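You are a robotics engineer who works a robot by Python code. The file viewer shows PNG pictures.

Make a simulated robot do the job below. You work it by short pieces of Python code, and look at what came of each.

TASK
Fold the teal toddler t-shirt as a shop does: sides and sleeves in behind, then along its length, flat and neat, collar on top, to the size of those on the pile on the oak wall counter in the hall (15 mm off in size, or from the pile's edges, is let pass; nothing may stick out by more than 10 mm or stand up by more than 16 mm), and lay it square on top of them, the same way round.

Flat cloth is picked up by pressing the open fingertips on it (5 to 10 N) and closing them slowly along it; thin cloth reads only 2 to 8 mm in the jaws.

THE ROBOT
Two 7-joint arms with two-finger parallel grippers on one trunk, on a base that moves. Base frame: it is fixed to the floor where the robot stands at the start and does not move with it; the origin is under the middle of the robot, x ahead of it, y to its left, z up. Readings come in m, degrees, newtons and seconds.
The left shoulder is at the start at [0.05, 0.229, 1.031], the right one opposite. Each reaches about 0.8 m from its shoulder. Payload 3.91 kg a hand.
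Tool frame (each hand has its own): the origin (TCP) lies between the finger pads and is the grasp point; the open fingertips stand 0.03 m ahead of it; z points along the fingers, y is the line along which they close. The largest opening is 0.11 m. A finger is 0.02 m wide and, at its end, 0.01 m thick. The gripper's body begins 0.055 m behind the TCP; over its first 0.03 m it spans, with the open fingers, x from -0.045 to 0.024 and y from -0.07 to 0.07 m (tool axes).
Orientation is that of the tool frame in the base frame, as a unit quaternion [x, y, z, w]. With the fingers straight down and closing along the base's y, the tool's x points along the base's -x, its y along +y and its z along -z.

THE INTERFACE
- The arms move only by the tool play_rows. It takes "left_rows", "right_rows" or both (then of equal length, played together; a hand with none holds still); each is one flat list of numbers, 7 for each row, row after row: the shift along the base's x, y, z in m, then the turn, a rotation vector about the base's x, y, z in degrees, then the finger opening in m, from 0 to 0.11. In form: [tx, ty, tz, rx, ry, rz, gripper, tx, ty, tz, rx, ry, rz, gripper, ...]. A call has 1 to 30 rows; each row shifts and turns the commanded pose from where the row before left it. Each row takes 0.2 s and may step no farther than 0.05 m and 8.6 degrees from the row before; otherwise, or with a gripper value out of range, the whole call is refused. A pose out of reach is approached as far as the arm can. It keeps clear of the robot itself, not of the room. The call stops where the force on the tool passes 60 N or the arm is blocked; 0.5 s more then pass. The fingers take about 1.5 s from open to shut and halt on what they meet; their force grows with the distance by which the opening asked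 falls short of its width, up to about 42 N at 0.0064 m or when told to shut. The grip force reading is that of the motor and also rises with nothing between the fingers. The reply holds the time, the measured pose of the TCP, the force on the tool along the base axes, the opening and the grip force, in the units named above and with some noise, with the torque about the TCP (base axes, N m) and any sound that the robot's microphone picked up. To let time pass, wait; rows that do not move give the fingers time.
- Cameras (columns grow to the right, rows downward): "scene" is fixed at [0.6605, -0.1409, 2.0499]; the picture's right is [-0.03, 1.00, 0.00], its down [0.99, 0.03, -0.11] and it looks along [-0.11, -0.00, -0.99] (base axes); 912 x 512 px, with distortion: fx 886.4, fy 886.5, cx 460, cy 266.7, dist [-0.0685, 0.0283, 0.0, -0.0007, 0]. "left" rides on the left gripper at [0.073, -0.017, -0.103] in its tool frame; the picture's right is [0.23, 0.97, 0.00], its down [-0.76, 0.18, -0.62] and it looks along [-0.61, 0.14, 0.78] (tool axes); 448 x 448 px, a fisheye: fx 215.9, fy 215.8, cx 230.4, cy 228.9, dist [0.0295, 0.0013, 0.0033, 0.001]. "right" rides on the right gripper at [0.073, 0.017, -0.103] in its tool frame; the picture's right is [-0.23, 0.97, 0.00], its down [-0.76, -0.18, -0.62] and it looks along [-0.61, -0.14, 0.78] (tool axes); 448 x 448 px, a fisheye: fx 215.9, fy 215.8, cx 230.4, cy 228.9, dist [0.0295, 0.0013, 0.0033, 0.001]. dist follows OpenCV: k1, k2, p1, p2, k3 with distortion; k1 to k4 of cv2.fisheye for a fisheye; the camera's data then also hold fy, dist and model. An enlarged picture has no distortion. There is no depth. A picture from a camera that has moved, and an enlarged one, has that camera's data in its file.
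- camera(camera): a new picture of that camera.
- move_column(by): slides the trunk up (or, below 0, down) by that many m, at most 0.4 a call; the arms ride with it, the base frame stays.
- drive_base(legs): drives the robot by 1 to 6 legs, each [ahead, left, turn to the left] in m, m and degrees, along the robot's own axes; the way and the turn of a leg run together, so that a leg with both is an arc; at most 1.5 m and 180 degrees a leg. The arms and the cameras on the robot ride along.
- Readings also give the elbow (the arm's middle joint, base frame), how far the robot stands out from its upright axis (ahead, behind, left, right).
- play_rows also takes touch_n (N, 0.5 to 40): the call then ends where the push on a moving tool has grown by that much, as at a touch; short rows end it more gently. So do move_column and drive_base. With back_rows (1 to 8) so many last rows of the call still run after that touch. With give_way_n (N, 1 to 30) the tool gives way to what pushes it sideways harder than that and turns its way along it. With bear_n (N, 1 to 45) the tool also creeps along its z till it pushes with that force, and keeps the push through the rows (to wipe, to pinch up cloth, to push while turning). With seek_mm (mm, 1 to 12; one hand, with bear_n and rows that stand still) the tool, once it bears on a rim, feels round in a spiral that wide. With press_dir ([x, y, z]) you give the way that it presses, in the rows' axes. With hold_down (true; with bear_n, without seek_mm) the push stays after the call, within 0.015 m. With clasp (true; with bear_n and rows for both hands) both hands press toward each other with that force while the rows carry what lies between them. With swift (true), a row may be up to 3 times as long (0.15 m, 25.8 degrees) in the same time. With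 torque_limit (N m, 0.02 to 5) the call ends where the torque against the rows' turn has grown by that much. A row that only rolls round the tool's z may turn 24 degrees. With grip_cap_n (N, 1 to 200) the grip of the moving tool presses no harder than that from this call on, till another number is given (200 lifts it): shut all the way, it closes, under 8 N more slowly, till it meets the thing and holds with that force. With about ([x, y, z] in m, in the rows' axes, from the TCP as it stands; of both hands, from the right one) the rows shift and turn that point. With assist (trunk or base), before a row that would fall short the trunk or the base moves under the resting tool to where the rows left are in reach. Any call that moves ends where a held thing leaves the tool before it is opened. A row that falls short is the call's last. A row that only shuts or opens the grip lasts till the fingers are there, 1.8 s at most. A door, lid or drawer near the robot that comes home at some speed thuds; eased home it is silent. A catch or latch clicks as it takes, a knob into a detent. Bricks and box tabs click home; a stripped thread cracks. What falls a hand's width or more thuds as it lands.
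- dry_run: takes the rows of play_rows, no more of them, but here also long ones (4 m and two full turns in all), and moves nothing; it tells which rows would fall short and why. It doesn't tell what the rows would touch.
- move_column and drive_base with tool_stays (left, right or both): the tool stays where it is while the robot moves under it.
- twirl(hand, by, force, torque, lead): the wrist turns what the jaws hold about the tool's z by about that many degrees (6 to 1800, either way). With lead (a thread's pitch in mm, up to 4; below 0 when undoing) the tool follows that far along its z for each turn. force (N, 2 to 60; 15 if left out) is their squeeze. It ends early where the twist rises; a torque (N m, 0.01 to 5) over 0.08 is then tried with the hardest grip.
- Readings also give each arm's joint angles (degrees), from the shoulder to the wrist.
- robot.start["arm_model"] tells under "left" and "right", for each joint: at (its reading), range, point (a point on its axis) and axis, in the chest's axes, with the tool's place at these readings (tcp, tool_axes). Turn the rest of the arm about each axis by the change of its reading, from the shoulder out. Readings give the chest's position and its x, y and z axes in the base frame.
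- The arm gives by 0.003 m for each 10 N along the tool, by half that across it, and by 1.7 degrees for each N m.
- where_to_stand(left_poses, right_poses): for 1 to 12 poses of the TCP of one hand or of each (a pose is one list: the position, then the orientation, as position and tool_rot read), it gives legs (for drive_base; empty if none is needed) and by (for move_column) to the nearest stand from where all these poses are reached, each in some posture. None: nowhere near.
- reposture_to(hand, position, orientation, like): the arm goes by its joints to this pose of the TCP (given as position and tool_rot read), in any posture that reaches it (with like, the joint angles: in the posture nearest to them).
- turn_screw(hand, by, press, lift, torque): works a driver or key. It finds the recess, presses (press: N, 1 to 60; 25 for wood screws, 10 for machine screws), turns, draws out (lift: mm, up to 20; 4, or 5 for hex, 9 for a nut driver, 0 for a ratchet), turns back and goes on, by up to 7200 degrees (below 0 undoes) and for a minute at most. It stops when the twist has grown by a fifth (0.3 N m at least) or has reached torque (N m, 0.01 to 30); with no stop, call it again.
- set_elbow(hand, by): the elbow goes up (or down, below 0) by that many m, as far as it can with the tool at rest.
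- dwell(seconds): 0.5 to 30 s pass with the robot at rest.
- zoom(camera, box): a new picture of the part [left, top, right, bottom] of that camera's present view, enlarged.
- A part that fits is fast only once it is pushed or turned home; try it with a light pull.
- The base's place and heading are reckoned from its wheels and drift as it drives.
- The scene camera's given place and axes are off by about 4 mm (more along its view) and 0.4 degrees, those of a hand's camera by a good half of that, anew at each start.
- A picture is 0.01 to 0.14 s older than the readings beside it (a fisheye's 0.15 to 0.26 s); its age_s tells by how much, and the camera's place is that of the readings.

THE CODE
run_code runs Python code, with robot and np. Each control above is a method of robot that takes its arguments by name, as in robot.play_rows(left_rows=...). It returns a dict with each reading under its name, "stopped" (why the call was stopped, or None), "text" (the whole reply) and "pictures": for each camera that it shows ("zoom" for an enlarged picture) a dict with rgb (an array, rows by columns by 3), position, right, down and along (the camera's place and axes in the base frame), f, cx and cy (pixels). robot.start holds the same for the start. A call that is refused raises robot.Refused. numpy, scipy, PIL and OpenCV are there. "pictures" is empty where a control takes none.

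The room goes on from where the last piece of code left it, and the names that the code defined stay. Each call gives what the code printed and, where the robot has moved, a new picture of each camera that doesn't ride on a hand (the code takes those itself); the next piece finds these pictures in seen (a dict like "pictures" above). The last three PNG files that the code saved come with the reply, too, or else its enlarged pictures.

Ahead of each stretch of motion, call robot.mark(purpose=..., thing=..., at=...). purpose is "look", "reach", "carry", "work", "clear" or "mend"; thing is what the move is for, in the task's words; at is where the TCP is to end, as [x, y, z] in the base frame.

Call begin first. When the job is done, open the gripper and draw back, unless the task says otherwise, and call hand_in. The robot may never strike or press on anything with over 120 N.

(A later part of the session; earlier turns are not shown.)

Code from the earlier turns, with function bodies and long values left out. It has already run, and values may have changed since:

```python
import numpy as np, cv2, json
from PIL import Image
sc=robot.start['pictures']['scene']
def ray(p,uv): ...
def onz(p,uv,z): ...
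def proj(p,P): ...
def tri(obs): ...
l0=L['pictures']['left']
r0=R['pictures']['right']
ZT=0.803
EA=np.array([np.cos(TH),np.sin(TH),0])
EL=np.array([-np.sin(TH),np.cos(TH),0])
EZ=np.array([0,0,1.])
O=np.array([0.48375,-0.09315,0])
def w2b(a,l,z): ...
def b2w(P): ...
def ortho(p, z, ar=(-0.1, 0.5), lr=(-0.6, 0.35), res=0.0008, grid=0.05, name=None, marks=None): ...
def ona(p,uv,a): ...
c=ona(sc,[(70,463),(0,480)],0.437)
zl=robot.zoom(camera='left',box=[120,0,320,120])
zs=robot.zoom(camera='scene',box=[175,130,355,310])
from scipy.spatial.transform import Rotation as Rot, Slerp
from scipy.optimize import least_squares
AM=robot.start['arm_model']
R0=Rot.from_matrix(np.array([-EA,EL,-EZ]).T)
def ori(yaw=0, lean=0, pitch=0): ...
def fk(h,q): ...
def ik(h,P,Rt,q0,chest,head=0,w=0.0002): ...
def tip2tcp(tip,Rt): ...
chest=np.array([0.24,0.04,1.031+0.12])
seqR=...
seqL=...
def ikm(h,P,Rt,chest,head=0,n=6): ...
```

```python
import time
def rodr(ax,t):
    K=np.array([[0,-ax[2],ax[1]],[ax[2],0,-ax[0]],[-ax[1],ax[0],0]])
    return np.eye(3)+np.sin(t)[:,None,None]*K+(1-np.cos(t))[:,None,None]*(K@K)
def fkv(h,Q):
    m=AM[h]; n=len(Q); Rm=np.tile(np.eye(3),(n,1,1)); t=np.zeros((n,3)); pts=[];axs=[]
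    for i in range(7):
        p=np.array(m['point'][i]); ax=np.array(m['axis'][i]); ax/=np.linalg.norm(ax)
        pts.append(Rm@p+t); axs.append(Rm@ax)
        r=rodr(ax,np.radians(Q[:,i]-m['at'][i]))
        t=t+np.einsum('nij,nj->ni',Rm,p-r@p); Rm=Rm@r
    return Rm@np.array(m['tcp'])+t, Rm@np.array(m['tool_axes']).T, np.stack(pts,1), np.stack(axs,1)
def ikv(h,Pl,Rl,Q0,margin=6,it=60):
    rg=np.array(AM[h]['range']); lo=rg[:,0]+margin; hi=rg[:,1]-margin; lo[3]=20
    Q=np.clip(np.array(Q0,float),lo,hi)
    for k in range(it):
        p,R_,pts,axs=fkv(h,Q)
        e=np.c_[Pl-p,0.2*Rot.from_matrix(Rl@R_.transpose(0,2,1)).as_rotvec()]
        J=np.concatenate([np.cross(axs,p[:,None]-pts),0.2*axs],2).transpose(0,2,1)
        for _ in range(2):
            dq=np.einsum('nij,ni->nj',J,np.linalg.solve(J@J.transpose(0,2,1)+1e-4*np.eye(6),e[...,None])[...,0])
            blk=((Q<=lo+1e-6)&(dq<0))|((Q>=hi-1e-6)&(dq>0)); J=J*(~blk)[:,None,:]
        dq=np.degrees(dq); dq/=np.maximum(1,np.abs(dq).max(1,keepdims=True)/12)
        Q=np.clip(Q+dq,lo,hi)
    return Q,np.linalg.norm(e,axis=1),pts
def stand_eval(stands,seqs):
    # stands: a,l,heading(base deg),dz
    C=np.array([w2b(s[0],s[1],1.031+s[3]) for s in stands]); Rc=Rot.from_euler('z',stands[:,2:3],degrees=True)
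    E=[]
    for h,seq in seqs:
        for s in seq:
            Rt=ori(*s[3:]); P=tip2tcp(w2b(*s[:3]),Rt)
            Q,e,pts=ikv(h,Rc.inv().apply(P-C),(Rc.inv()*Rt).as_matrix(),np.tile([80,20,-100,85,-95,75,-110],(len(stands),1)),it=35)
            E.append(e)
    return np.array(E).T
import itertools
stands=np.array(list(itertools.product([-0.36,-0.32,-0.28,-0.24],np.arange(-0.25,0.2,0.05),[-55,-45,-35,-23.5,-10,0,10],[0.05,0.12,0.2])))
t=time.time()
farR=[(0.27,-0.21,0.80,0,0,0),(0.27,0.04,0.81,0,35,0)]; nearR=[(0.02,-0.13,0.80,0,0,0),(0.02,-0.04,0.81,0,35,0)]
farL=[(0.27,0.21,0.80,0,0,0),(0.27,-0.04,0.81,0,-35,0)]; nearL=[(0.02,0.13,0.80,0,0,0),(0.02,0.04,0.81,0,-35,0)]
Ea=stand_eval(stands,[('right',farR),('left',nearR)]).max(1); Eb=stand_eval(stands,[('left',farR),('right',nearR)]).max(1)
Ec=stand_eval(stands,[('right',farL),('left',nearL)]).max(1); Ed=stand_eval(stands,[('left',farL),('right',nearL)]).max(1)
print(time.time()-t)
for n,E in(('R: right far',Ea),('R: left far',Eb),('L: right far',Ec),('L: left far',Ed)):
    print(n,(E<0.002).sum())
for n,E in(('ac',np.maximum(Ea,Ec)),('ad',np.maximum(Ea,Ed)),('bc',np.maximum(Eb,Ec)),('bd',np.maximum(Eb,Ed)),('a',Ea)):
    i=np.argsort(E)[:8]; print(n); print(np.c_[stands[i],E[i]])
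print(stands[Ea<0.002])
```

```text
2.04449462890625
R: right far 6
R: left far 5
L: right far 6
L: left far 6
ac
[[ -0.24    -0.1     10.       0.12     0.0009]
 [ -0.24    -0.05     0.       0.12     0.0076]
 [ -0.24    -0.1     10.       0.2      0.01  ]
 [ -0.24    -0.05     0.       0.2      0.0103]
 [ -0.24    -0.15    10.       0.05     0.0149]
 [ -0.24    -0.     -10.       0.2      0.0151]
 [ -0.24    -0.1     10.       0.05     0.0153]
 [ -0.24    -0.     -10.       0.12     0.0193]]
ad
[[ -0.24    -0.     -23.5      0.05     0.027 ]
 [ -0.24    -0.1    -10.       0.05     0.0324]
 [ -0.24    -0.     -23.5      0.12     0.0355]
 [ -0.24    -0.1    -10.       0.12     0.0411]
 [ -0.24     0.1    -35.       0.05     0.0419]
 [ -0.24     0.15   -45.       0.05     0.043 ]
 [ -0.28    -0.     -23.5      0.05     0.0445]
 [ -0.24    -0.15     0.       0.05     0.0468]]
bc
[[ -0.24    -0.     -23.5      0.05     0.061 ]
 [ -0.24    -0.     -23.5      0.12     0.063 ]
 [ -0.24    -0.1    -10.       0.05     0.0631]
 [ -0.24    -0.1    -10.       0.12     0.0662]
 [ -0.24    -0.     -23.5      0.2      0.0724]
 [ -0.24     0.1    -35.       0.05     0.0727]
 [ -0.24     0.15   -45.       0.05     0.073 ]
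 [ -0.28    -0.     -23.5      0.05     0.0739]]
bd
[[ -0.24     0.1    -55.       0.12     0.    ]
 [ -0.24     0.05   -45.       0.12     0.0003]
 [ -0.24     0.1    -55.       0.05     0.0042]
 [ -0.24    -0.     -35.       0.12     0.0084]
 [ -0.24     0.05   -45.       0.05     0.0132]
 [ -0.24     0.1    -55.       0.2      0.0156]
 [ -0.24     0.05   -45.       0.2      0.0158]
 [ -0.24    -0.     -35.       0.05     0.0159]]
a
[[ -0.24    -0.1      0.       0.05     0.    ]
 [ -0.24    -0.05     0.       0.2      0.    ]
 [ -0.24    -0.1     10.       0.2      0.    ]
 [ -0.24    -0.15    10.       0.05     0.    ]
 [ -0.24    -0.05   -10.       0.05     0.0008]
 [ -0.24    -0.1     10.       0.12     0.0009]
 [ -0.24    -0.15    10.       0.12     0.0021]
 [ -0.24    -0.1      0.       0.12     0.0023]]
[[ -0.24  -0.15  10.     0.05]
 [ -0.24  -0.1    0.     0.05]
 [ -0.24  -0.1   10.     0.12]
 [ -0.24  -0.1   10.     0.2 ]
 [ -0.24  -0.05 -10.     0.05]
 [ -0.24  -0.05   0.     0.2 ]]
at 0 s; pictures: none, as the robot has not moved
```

```python
stands=np.array(list(itertools.product([-0.30,-0.28,-0.26,-0.24],np.arange(-0.2,0.11,0.025),[-23.5,-15,-7,0,7,15],[0.04,0.10,0.16])))
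farR=[(0.27,-0.21,0.80,0,0,0),(0.27,0.04,0.81,0,30,20)]; nearR=[(0.02,-0.13,0.80,0,0,0),(0.02,-0.04,0.81,0,30,0)]
farL=[(0.27,0.21,0.80,0,0,5),(0.27,-0.04,0.81,0,-30,20)]; nearL=[(0.02,0.13,0.80,0,0,0),(0.02,0.04,0.81,0,-30,0)]
Ea=stand_eval(stands,[('right',farR),('left',nearR)]).max(1)
Ec=stand_eval(stands,[('right',farL),('left',nearL)]).max(1); Ed=stand_eval(stands,[('left',farL),('right',nearL)]).max(1)
for n,E in(('ac',np.maximum(Ea,Ec)),('ad',np.maximum(Ea,Ed))):
    i=np.argsort(E)[:14]; print(n); print(np.c_[stands[i],E[i]])
print(stands[(Ea<0.002)&(stands[:,0]<-0.25)])
def pose(s):
    Rt=ori(*s[3:]); return list(tip2tcp(w2b(*s[:3]),Rt))+list(Rt.as_quat())
print(robot.where_to_stand(left_poses=[pose(s) for s in nearR],right_poses=[pose(s) for s in farR])['text'])
print(robot.where_to_stand(left_poses=[pose(s) for s in nearR+nearL],right_poses=[pose(s) for s in farR+farL])['text'])
```

```text
ac
[[-0.24   -0.075   0.      0.04    0.    ]
 [-0.24   -0.075   0.      0.1     0.    ]
 [-0.26   -0.15   15.      0.04    0.    ]
 [-0.24   -0.15   15.      0.04    0.    ]
 [-0.24   -0.125  15.      0.16    0.    ]
 [-0.24   -0.15   15.      0.1     0.    ]
 [-0.24   -0.1     7.      0.1     0.    ]
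 [-0.26   -0.1     7.      0.1     0.    ]
 [-0.24   -0.125   7.      0.04    0.0002]
 [-0.26   -0.075   0.      0.04    0.0006]
 [-0.24   -0.05    0.      0.16    0.001 ]
 [-0.26   -0.125  15.      0.16    0.0013]
 [-0.24   -0.1     7.      0.16    0.0016]
 [-0.24   -0.125  15.      0.1     0.0019]]
ad
[[ -0.26   -0.    -23.5     0.04    0.   ]
 [ -0.24   -0.1    -7.      0.04    0.   ]
 [ -0.24   -0.    -23.5     0.04    0.   ]
 [ -0.24   -0.05  -15.      0.04    0.   ]
 [ -0.24   -0.    -23.5     0.1     0.   ]
 [ -0.24   -0.05  -15.      0.1     0.   ]
 [ -0.24   -0.15    0.      0.04    0.   ]
 [ -0.26   -0.    -23.5     0.1     0.   ]
 [ -0.26   -0.05  -15.      0.04    0.   ]
 [ -0.24   -0.1    -7.      0.1     0.   ]
 [ -0.28   -0.    -23.5     0.04    0.   ]
 [ -0.24   -0.15    0.      0.1     0.   ]
 [ -0.24   -0.    -23.5     0.16    0.   ]
 [ -0.24   -0.125  -7.      0.04    0.   ]]
[[ -0.3    -0.2    15.      0.04 ]
 [ -0.3    -0.2    15.      0.1  ]
 [ -0.3    -0.175   7.      0.04 ]
 [ -0.3    -0.175  15.      0.04 ]
 [ -0.3    -0.175  15.      0.1  ]
 [ -0.3    -0.175  15.      0.16 ]
 [ -0.3    -0.15    7.      0.04 ]
 [ -0.3    -0.15    7.      0.1  ]
 [ -0.3    -0.15    7.      0.16 ]
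 [ -0.3    -0.15   15.      0.16 ]
 [ -0.3    -0.125   0.      0.04 ]
 [ -0.3    -0.125   0.      0.1  ]
 [ -0.3    -0.125   7.      0.04 ]
 [ -0.3    -0.125   7.      0.1  ]
 [ -0.3    -0.125   7.      0.16 ]
 [ -0.3    -0.1    -7.      0.04 ]
 [ -0.3    -0.1     0.      0.04 ]
 [ -0.3    -0.1     0.      0.1  ]
 [ -0.3    -0.1     0.      0.16 ]
 [ -0.3    -0.075  -7.      0.04 ]
 [ -0.3    -0.075  -7.      0.1  ]
 [ -0.3    -0.075  -7.      0.16 ]
 [ -0.3    -0.075   0.      0.1  ]
 [ -0.3    -0.075   0.      0.16 ]
 [ -0.3    -0.05  -15.      0.04 ]
 [ -0.3    -0.05   -7.      0.04 ]
 [ -0.3    -0.05   -7.      0.1  ]
 [ -0.3    -0.05   -7.      0.16 ]
 [ -0.3    -0.025 -15.      0.04 ]
 [ -0.3    -0.025 -15.      0.1  ]
 [ -0.3    -0.025 -15.      0.16 ]
 [ -0.3    -0.    -15.      0.04 ]
 [ -0.3    -0.    -15.      0.1  ]
 [ -0.3    -0.    -15.      0.16 ]
 [ -0.3     0.025 -23.5     0.04 ]
 [ -0.3     0.025 -23.5     0.1  ]
 [ -0.3     0.05  -23.5     0.04 ]
 [ -0.3     0.05  -23.5     0.1  ]
 [ -0.3     0.05  -23.5     0.16 ]
 [ -0.28   -0.2    15.      0.04 ]
 [ -0.28   -0.2    15.      0.1  ]
 [ -0.28   -0.2    15.      0.16 ]
 [ -0.28   -0.175   7.      0.04 ]
 [ -0.28   -0.175   7.      0.1  ]
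 [ -0.28   -0.175  15.      0.04 ]
 [ -0.28   -0.175  15.      0.1  ]
 [ -0.28   -0.175  15.      0.16 ]
 [ -0.28   -0.15    0.      0.04 ]
 [ -0.28   -0.15    7.      0.04 ]
 [ -0.28   -0.15    7.      0.1  ]
 [ -0.28   -0.15    7.      0.16 ]
 [ -0.28   -0.15   15.      0.04 ]
 [ -0.28   -0.15   15.      0.1  ]
 [ -0.28   -0.15   15.      0.16 ]
 [ -0.28   -0.125   0.      0.04 ]
 [ -0.28   -0.125   0.      0.1  ]
 [ -0.28   -0.125   0.      0.16 ]
 [ -0.28   -0.125   7.      0.04 ]
 [ -0.28   -0.125   7.      0.1  ]
 [ -0.28   -0.125   7.      0.16 ]
 [ -0.28   -0.1    -7.      0.04 ]
 [ -0.28   -0.1    -7.      0.1  ]
 [ -0.28   -0.1     0.      0.04 ]
 [ -0.28   -0.1     0.      0.1  ]
 [ -0.28   -0.1     0.      0.16 ]
 [ -0.28   -0.1     7.      0.16 ]
 [ -0.28   -0.075  -7.      0.04 ]
 [ -0.28   -0.075  -7.      0.1  ]
 [ -0.28   -0.075  -7.      0.16 ]
 [ -0.28   -0.075   0.      0.04 ]
 [ -0.28   -0.075   0.      0.1  ]
 [ -0.28   -0.075   0.      0.16 ]
 [ -0.28   -0.05  -15.      0.04 ]
 [ -0.28   -0.05  -15.      0.1  ]
 [ -0.28   -0.05   -7.      0.04 ]
 [ -0.28   -0.05   -7.      0.1  ]
 [ -0.28   -0.05   -7.      0.16 ]
 [ -0.28   -0.025 -15.      0.04 ]
 [ -0.28   -0.025 -15.      0.1  ]
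 [ -0.28   -0.025 -15.      0.16 ]
 [ -0.28   -0.    -23.5     0.04 ]
 [ -0.28   -0.    -15.      0.04 ]
 [ -0.28   -0.    -15.      0.1  ]
 [ -0.28   -0.    -15.      0.16 ]
 [ -0.28    0.025 -23.5     0.04 ]
 [ -0.28    0.025 -23.5     0.1  ]
 [ -0.28    0.025 -23.5     0.16 ]
 [ -0.28    0.05  -23.5     0.04 ]
 [ -0.28    0.05  -23.5     0.1  ]
 [ -0.28    0.05  -23.5     0.16 ]
 [ -0.26   -0.2     7.      0.04 ]
 [ -0.26   -0.2    15.      0.04 ]
 [ -0.26   -0.2    15.      0.1  ]
 [ -0.26   -0.2    15.      0.16 ]
 [ -0.26   -0.175   7.      0.04 ]
 [ -0.26   -0.175   7.      0.1  ]
 [ -0.26   -0.175   7.      0.16 ]
 [ -0.26   -0.175  15.      0.04 ]
 [ -0.26   -0.175  15.      0.1  ]
 [ -0.26   -0.175  15.      0.16 ]
 [ -0.26   -0.15    0.      0.04 ]
 [ -0.26   -0.15    0.      0.1  ]
 [ -0.26   -0.15    7.      0.04 ]
 [ -0.26   -0.15    7.      0.1  ]
 [ -0.26   -0.15    7.      0.16 ]
 [ -0.26   -0.15   15.      0.04 ]
 [ -0.26   -0.15   15.      0.1  ]
 [ -0.26   -0.15   15.      0.16 ]
 [ -0.26   -0.125   0.      0.04 ]
 [ -0.26   -0.125   0.      0.1  ]
 [ -0.26   -0.125   0.      0.16 ]
 [ -0.26   -0.125   7.      0.04 ]
 [ -0.26   -0.125   7.      0.1  ]
 [ -0.26   -0.125   7.      0.16 ]
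 [ -0.26   -0.125  15.      0.16 ]
 [ -0.26   -0.1    -7.      0.04 ]
 [ -0.26   -0.1    -7.      0.1  ]
 [ -0.26   -0.1     0.      0.04 ]
 [ -0.26   -0.1     0.      0.1  ]
 [ -0.26   -0.1     0.      0.16 ]
 [ -0.26   -0.1     7.      0.1  ]
 [ -0.26   -0.1     7.      0.16 ]
 [ -0.26   -0.075  -7.      0.04 ]
 [ -0.26   -0.075  -7.      0.1  ]
 [ -0.26   -0.075  -7.      0.16 ]
 [ -0.26   -0.075   0.      0.04 ]
 [ -0.26   -0.075   0.      0.1  ]
 [ -0.26   -0.075   0.      0.16 ]
 [ -0.26   -0.05  -15.      0.04 ]
 [ -0.26   -0.05  -15.      0.1  ]
 [ -0.26   -0.05   -7.      0.04 ]
 [ -0.26   -0.05   -7.      0.1  ]
 [ -0.26   -0.05   -7.      0.16 ]
 [ -0.26   -0.025 -15.      0.04 ]
 [ -0.26   -0.025 -15.      0.1  ]
 [ -0.26   -0.025 -15.      0.16 ]
 [ -0.26   -0.025  -7.      0.16 ]
 [ -0.26   -0.    -23.5     0.04 ]
 [ -0.26   -0.    -23.5     0.1  ]
 [ -0.26   -0.    -15.      0.04 ]
 [ -0.26   -0.    -15.      0.1  ]
 [ -0.26   -0.    -15.      0.16 ]
 [ -0.26    0.025 -23.5     0.04 ]
 [ -0.26    0.025 -23.5     0.1  ]
 [ -0.26    0.025 -23.5     0.16 ]
 [ -0.26    0.05  -23.5     0.1  ]
 [ -0.26    0.05  -23.5     0.16 ]]
legs: [[0.3, 0.0, 0.0], [0.0, 0.0, -15.0]]
by: 0.1
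legs: [[0.3, 0.0, 0.0], [0.0, 0.0, -15.0]]
by: 0.1
at 0 s; pictures: scene
```

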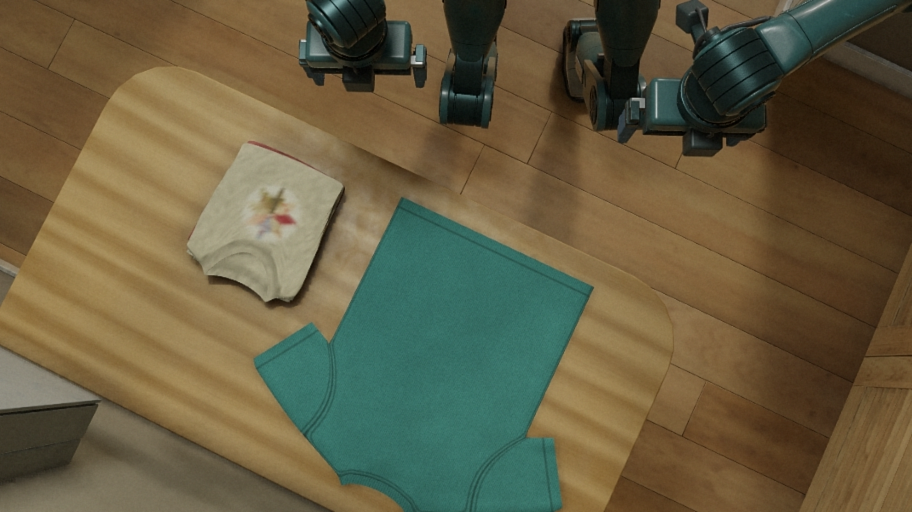

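```python
def show(r,keys=('left','right')):
    print('t',r['time_s'],'stopped',r['stopped'],'base',r.get('robot x, y, heading'),'chest',r.get('chest position'))
    for h in keys:
        P=np.array(r[h+'_position']); Rt=Rot.from_quat(r[h+'_tool_rot']); tip=P+0.03*Rt.apply([0,0,1])
        print(' ',h,'tip',b2w(tip),'F',r[h+'_force'],'gap',r[h+'_finger_gap'],'gf',r[h+'_grasp_force'],'q',r[h+'_joint angles'],'rv',np.round(np.degrees(np.array([EA,EL,EZ])@(Rt*R0.inv()).as_rotvec()),1))
robot.mark(purpose='reach',thing='teal t-shirt',at=list(w2b(0.27,-0.21,0.9)))
r=robot.move_column(by=0.06); show(r)
r=robot.drive_base(legs=[[0.2417,0.0618,-23.7]]); show(r); print(r['text'])
```

```text
t 1.3 stopped None base [-0.0024, -0.0012, 0.2] chest [0.0001, -0.0002, 1.0912]
  left tip [-0.1445  0.138   1.1422] F [0.6, -0.1, 0.3] gap 0.1101 gf 0.2 q [141.7, 23.4, -110.6, 87.4, -43.7, 96.1, -122.4] rv [-0.3  0.2 23.4]
  right tip [-0.0771 -0.2151  1.0701] F [-0.1, 0.4, -0.1] gap 0.1101 gf 0.0 q [-8.3, 131.4, 32.8, 119.6, -45.0, 85.3, -136.9] rv [-0.  -0.4 23.6]
t 3.4 stopped None base [0.2473, 0.0154, -23.1] chest [0.2466, 0.013, 1.0912]
  left tip [0.146  0.0951 1.1425] F [-0.4, 0.0, 0.0] gap 0.1101 gf 0.1 q [141.7, 23.4, -110.5, 87.3, -43.7, 96.2, -122.5] rv [-0.   0.2 -0. ]
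  right tip [ 0.0682 -0.2556  1.0707] F [0.2, 0.0, -0.3] gap 0.1101 gf 0.1 q [-8.2, 131.4, 32.8, 119.5, -44.9, 85.4, -137.0] rv [-0.1 -0.2  0.3]
time_s: 3.4
left_position: [0.6557, -0.0642, 1.1725]
left_tool_rot: [0.204, 0.979, 0.0, -0.002]
left_force: [-0.4, 0.0, 0.0]
left_torque: [0.01, -0.05, 0.0]
left_finger_gap: 0.1101
left_grasp_force: 0.1
left_joint angles: [141.7, 23.4, -110.5, 87.3, -43.7, 96.2, -122.5]
left_elbow: [0.5962, 0.227, 1.3161]
right_position: [0.4443, -0.3547, 1.1007]
right_tool_rot: [0.201, 0.98, -0.001, 0.002]
right_force: [0.2, 0.0, -0.3]
right_torque: [-0.01, 0.02, 0.0]
right_finger_gap: 0.1101
right_grasp_force: 0.1
right_joint angles: [-8.2, 131.4, 32.8, 119.5, -44.9, 85.4, -137.0]
right_elbow: [0.1557, -0.4432, 1.3001]
trunk travel left (down, up): [-0.311, 0.192]
robot x, y, heading: [0.2473, 0.0154, -23.1]
stands out: [0.45, 0.3, 0.4, 0.53]
chest position: [0.2466, 0.013, 1.0912]
chest axes: [[0.9184, -0.3957, -0.0003], [0.3957, 0.9184, 0.0], [0.0003, -0.0001, 1.0]]
at 3 s; pictures: scene
```

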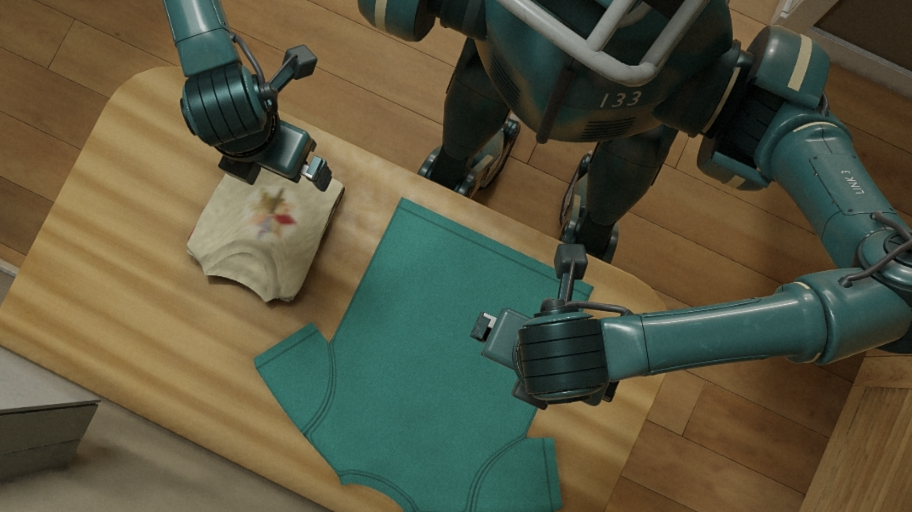

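```python
state=r
def cur(h,r=None):
    r=r or state
    Rt=Rot.from_quat(r[h+'_tool_rot']); P=np.array(r[h+'_position'])
    return P,Rt
def mkrows(P0,R0_,g0,wps,ns=None,step=0.04,astep=7.5):
    # wps: list of (tip_w(3), Rot, gap); straight pieces
    rows=[];P,R_,g=P0,R0_,g0
    for i,(tip,Rt,gg) in enumerate(wps):
        P1=tip2tcp(w2b(*tip),Rt); rv=(Rt*R_.inv()).as_rotvec()
        n=ns[i] if ns is not None else max(1,int(np.ceil(max(np.linalg.norm(P1-P)/step,np.degrees(np.linalg.norm(rv))/astep))))
        for k in range(n):
            rows.append(list((P1-P)/n)+list(np.degrees(rv)/n)+[gg])
        P,R_,g=P1,Rt,gg
    return rows
def flat(rows): return [float(x) for r_ in rows for x in r_]
def both(wl,wr,step=0.04,astep=7.5,ns=None):
    st={h:cur(h) for h in('left','right')}
    if ns is None:
        ns=[]
        pr=dict(st)
        for i in range(len(wl or wr)):
            n=1
            for h,w in(('left',wl),('right',wr)):
                if not w: continue
                tip,Rt,gg=w[i]; P1=tip2tcp(w2b(*tip),Rt)
                n=max(n,int(np.ceil(max(np.linalg.norm(P1-pr[h][0])/step,np.degrees((Rt*pr[h][1].inv()).magnitude())/astep))))
                pr[h]=(P1,Rt)
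            ns.append(n)
    kw={}
    if wl: kw['left_rows']=flat(mkrows(*st['left'],0,wl,ns))
    if wr: kw['right_rows']=flat(mkrows(*st['right'],0,wr,ns))
    return kw
def hands(name='hands.png',s=2):
    l=robot.camera(camera='left')['pictures']['left']; rr=robot.camera(camera='right')['pictures']['right']
    Image.fromarray(np.hstack([l['rgb'],rr['rgb']])).resize((896*s,448*s),Image.LANCZOS).save(name)
    return l,rr
l1,r1=hands()
a=ortho(l1,ZT,ar=(-0.1,0.45),lr=(-0.45,0.3),name='o1.png');a=ortho(r1,ZT,ar=(-0.1,0.45),lr=(-0.45,0.3),name='o2.png')
kw=both([((0.02,-0.13,0.88),ori(),0.04)],[((0.27,-0.21,0.88),ori(),0.04)])
print(robot.dry_run(**kw)['text'])
kw=both([((0.02,-0.13,0.88),ori(),0.04),((0.02,-0.13,0.80),ori(),0.04),((0.02,-0.04,0.81),ori(0,30,0),0.04)],[((0.27,-0.21,0.88),ori(),0.04),((0.27,-0.21,0.8),ori(),0.04),((0.27,0.04,0.81),ori(0,30,20),0.04)],step=0.049,astep=8.5)
print(robot.dry_run(**kw)['text'])
```

```text
every row is in reach
right hand would fall short: row 9, 10, 11, 12, 13, 14, 15, 16 (row 9: joint 1, 2 at its end (1 is at the shoulder); short by 0.028 m and 0.0 degrees; another posture of the arm reaches the last pose; with assist the robot looks for a place from which the rows are in reach)
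at 3 s; pictures: scene, hands.png, o1.png, o2.png
```

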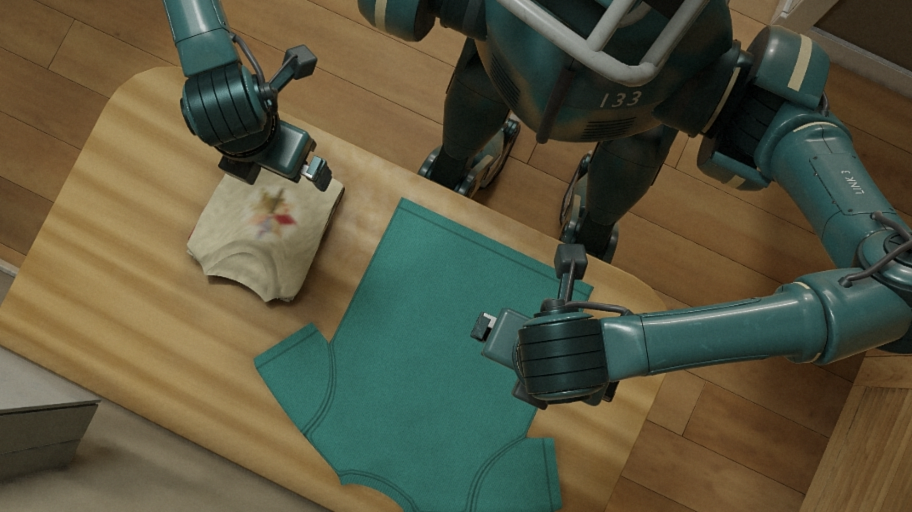

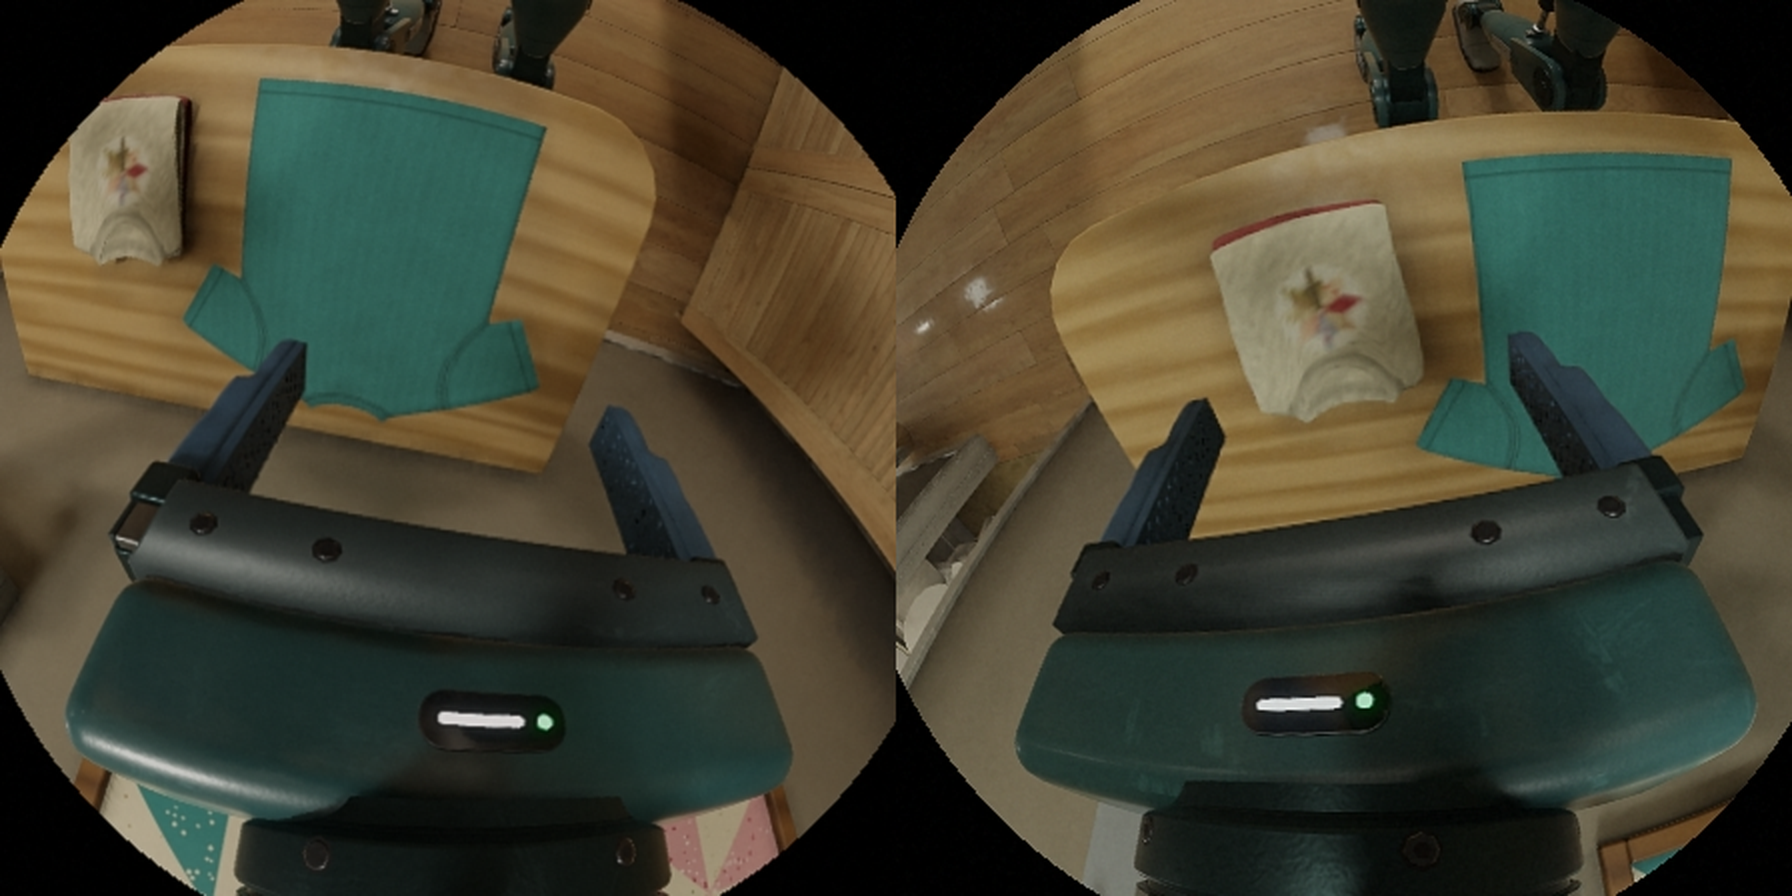

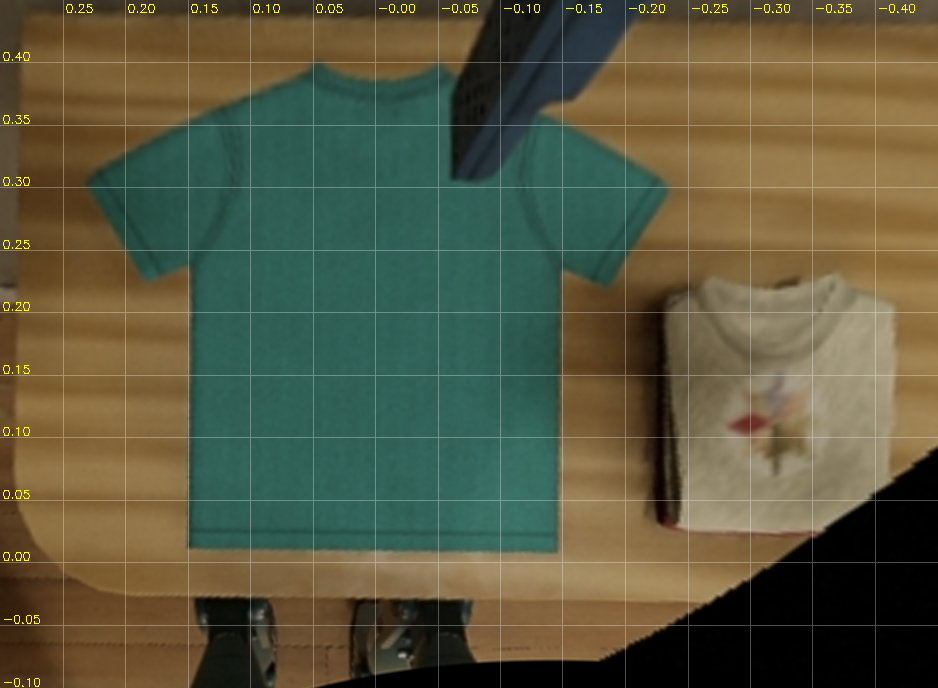

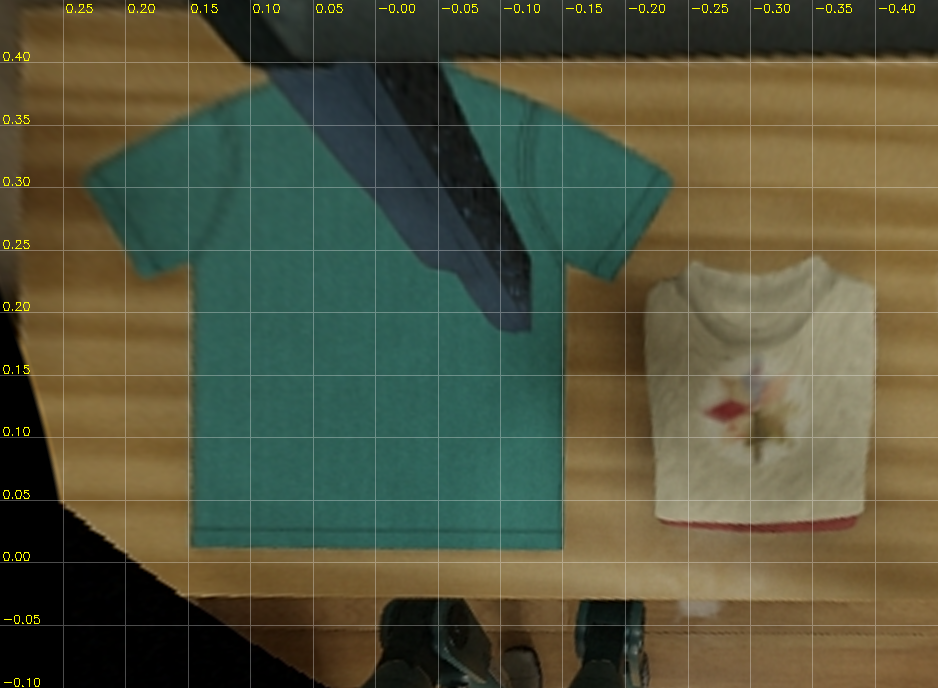

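```python
def chest_of(r=None):
    r=r or state
    return np.array(r['chest position']), r['robot x, y, heading'][2]
C,hd=chest_of()
Rt=ori(); Ppre=tip2tcp(w2b(0.28,-0.205,0.90),Rt)
q0=np.array(state['right_joint angles'])
for seed in([80,30,-100,70,-95,75,-125],[50,40,-60,70,-95,75,-130],[30,50,-40,70,-95,75,-130]):
    q,e,pts=ik('right',Ppre,Rt,seed,C,hd); print(np.round(q),e,b2w(pts[3]))
    Rc=Rot.from_euler('z',hd,degrees=True)
    for t in np.linspace(0,1,6):
        p,R_,pp=fk('right',q0+(q-q0)*t)
        print('   ',np.round(b2w(Rc.apply(p+0.03*R_[:,2])+C),3),'wr',np.round(b2w(Rc.apply(pp[5])+C),3),'el',np.round(b2w(Rc.apply(pp[3])+C),3))
```

```text
[  95.   38.  -93.   81.  -86.   91. -136.] 8.117633728821179e-08 [ 0.0495 -0.3978  1.1137]
    [ 0.069 -0.254  1.071] wr [ 0.068 -0.254  1.291] el [-0.16  -0.451  1.3  ]
    [ 0.096 -0.36   1.063] wr [ 0.063 -0.409  1.275] el [-0.213 -0.511  1.214]
    [ 0.127 -0.393  0.996] wr [ 0.088 -0.486  1.191] el [-0.198 -0.535  1.114]
    [ 0.179 -0.341  0.925] wr [ 0.163 -0.454  1.113] el [-0.123 -0.521  1.049]
    [ 0.23  -0.255  0.89 ] wr [ 0.242 -0.34   1.092] el [-0.024 -0.473  1.049]
    [ 0.28  -0.205  0.9  ] wr [ 0.28  -0.205  1.12 ] el [ 0.049 -0.398  1.114]
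[  78.   35.  -66.   81. -102.  105. -137.] 1.334019718985568e-07 [ 0.053  -0.3877  1.0458]
    [ 0.069 -0.254  1.071] wr [ 0.068 -0.254  1.291] el [-0.16  -0.451  1.3  ]
    [ 0.098 -0.364  1.068] wr [ 0.064 -0.399  1.282] el [-0.206 -0.511  1.214]
    [ 0.124 -0.414  1.003] wr [ 0.085 -0.481  1.209] el [-0.194 -0.535  1.112]
    [ 0.173 -0.382  0.928] wr [ 0.153 -0.467  1.13 ] el [-0.127 -0.52   1.034]
    [ 0.23  -0.295  0.889] wr [ 0.235 -0.362  1.098] el [-0.032 -0.468  1.01 ]
    [ 0.28  -0.205  0.9  ] wr [ 0.28  -0.205  1.12 ] el [ 0.053 -0.388  1.046]
[  72.   32.  -56.   81. -110.  111. -139.] 2.1756334221809656e-07 [ 0.0541 -0.3756  1.0188]
    [ 0.069 -0.254  1.071] wr [ 0.068 -0.254  1.291] el [-0.16  -0.451  1.3  ]
    [ 0.099 -0.366  1.069] wr [ 0.064 -0.396  1.284] el [-0.203 -0.512  1.212]
    [ 0.124 -0.422  1.005] wr [ 0.084 -0.48   1.214] el [-0.191 -0.536  1.107]
    [ 0.172 -0.395  0.928] wr [ 0.15  -0.471  1.133] el [-0.126 -0.518  1.025]
    [ 0.231 -0.308  0.887] wr [ 0.233 -0.368  1.099] el [-0.032 -0.462  0.993]
    [ 0.28  -0.205  0.9  ] wr [ 0.28  -0.205  1.12 ] el [ 0.054 -0.376  1.019]
at 3 s; pictures: none, as the robot has not moved
```

```python
robot.mark(purpose='reach',thing='right sleeve of the teal t-shirt',at=list(Ppre))
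state=robot.reposture_to(hand='right',position=list(Ppre),orientation=list(Rt.as_quat()),like=[95,38,-93,81,-86,91,-136]); show(state)
robot.mark(purpose='reach',thing='right hem corner and sleeve of the teal t-shirt',at=list(w2b(0.03,-0.13,0.865)))
kw=both([((0.03,-0.125,0.87),ori(),0.04),((0.03,-0.13,0.835),ori(),0.034)],[((0.283,-0.205,0.87),ori(),0.04),((0.283,-0.205,0.835),ori(),0.034)])
d=robot.dry_run(**kw)['text']; print(d)
if 'every row' in d:
    state=robot.play_rows(**kw); show(state)
    l2,r2=hands()
    a=ortho(l2,0.797,ar=(-0.06,0.14),lr=(-0.25,0.0),res=0.0003,grid=0.01,name='o1.png');a=ortho(r2,0.797,ar=(0.18,0.38),lr=(-0.32,-0.07),res=0.0003,grid=0.01,name='o2.png')
```

```text
t 7.5 stopped None base [0.2418, 0.0131, -23.2] chest [0.247, 0.013, 1.0914]
  left tip [0.1464 0.0952 1.1426] F [0.1, -0.3, -0.1] gap 0.1101 gf 0.0 q [141.9, 23.3, -110.9, 87.3, -43.4, 96.0, -122.6] rv [-0.   0.2 -0. ]
  right tip [ 0.2804 -0.2053  0.9001] F [0.2, -0.2, -0.2] gap 0.1101 gf 0.0 q [94.3, 37.4, -91.5, 80.6, -86.6, 91.7, -136.4] rv [ 0.1  0.2 -0. ]
every row is in reach
t 10.4 stopped None base [0.2417, 0.0131, -23.2] chest [0.2471, 0.0129, 1.0909]
  left tip [ 0.0293 -0.1306  0.835 ] F [-0.4, 0.0, 0.2] gap 0.0336 gf 0.0 q [119.2, -18.3, -117.4, 96.6, -60.5, 53.9, -82.0] rv [-0.1  0.1  0.1]
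  right tip [ 0.2824 -0.2055  0.8346] F [0.3, 0.0, -0.1] gap 0.0342 gf 0.1 q [88.3, 37.2, -93.9, 80.7, -91.0, 84.7, -136.2] rv [-0.2 -0.5 -0.2]
at 10 s; pictures: scene, hands.png, o1.png, o2.png
```

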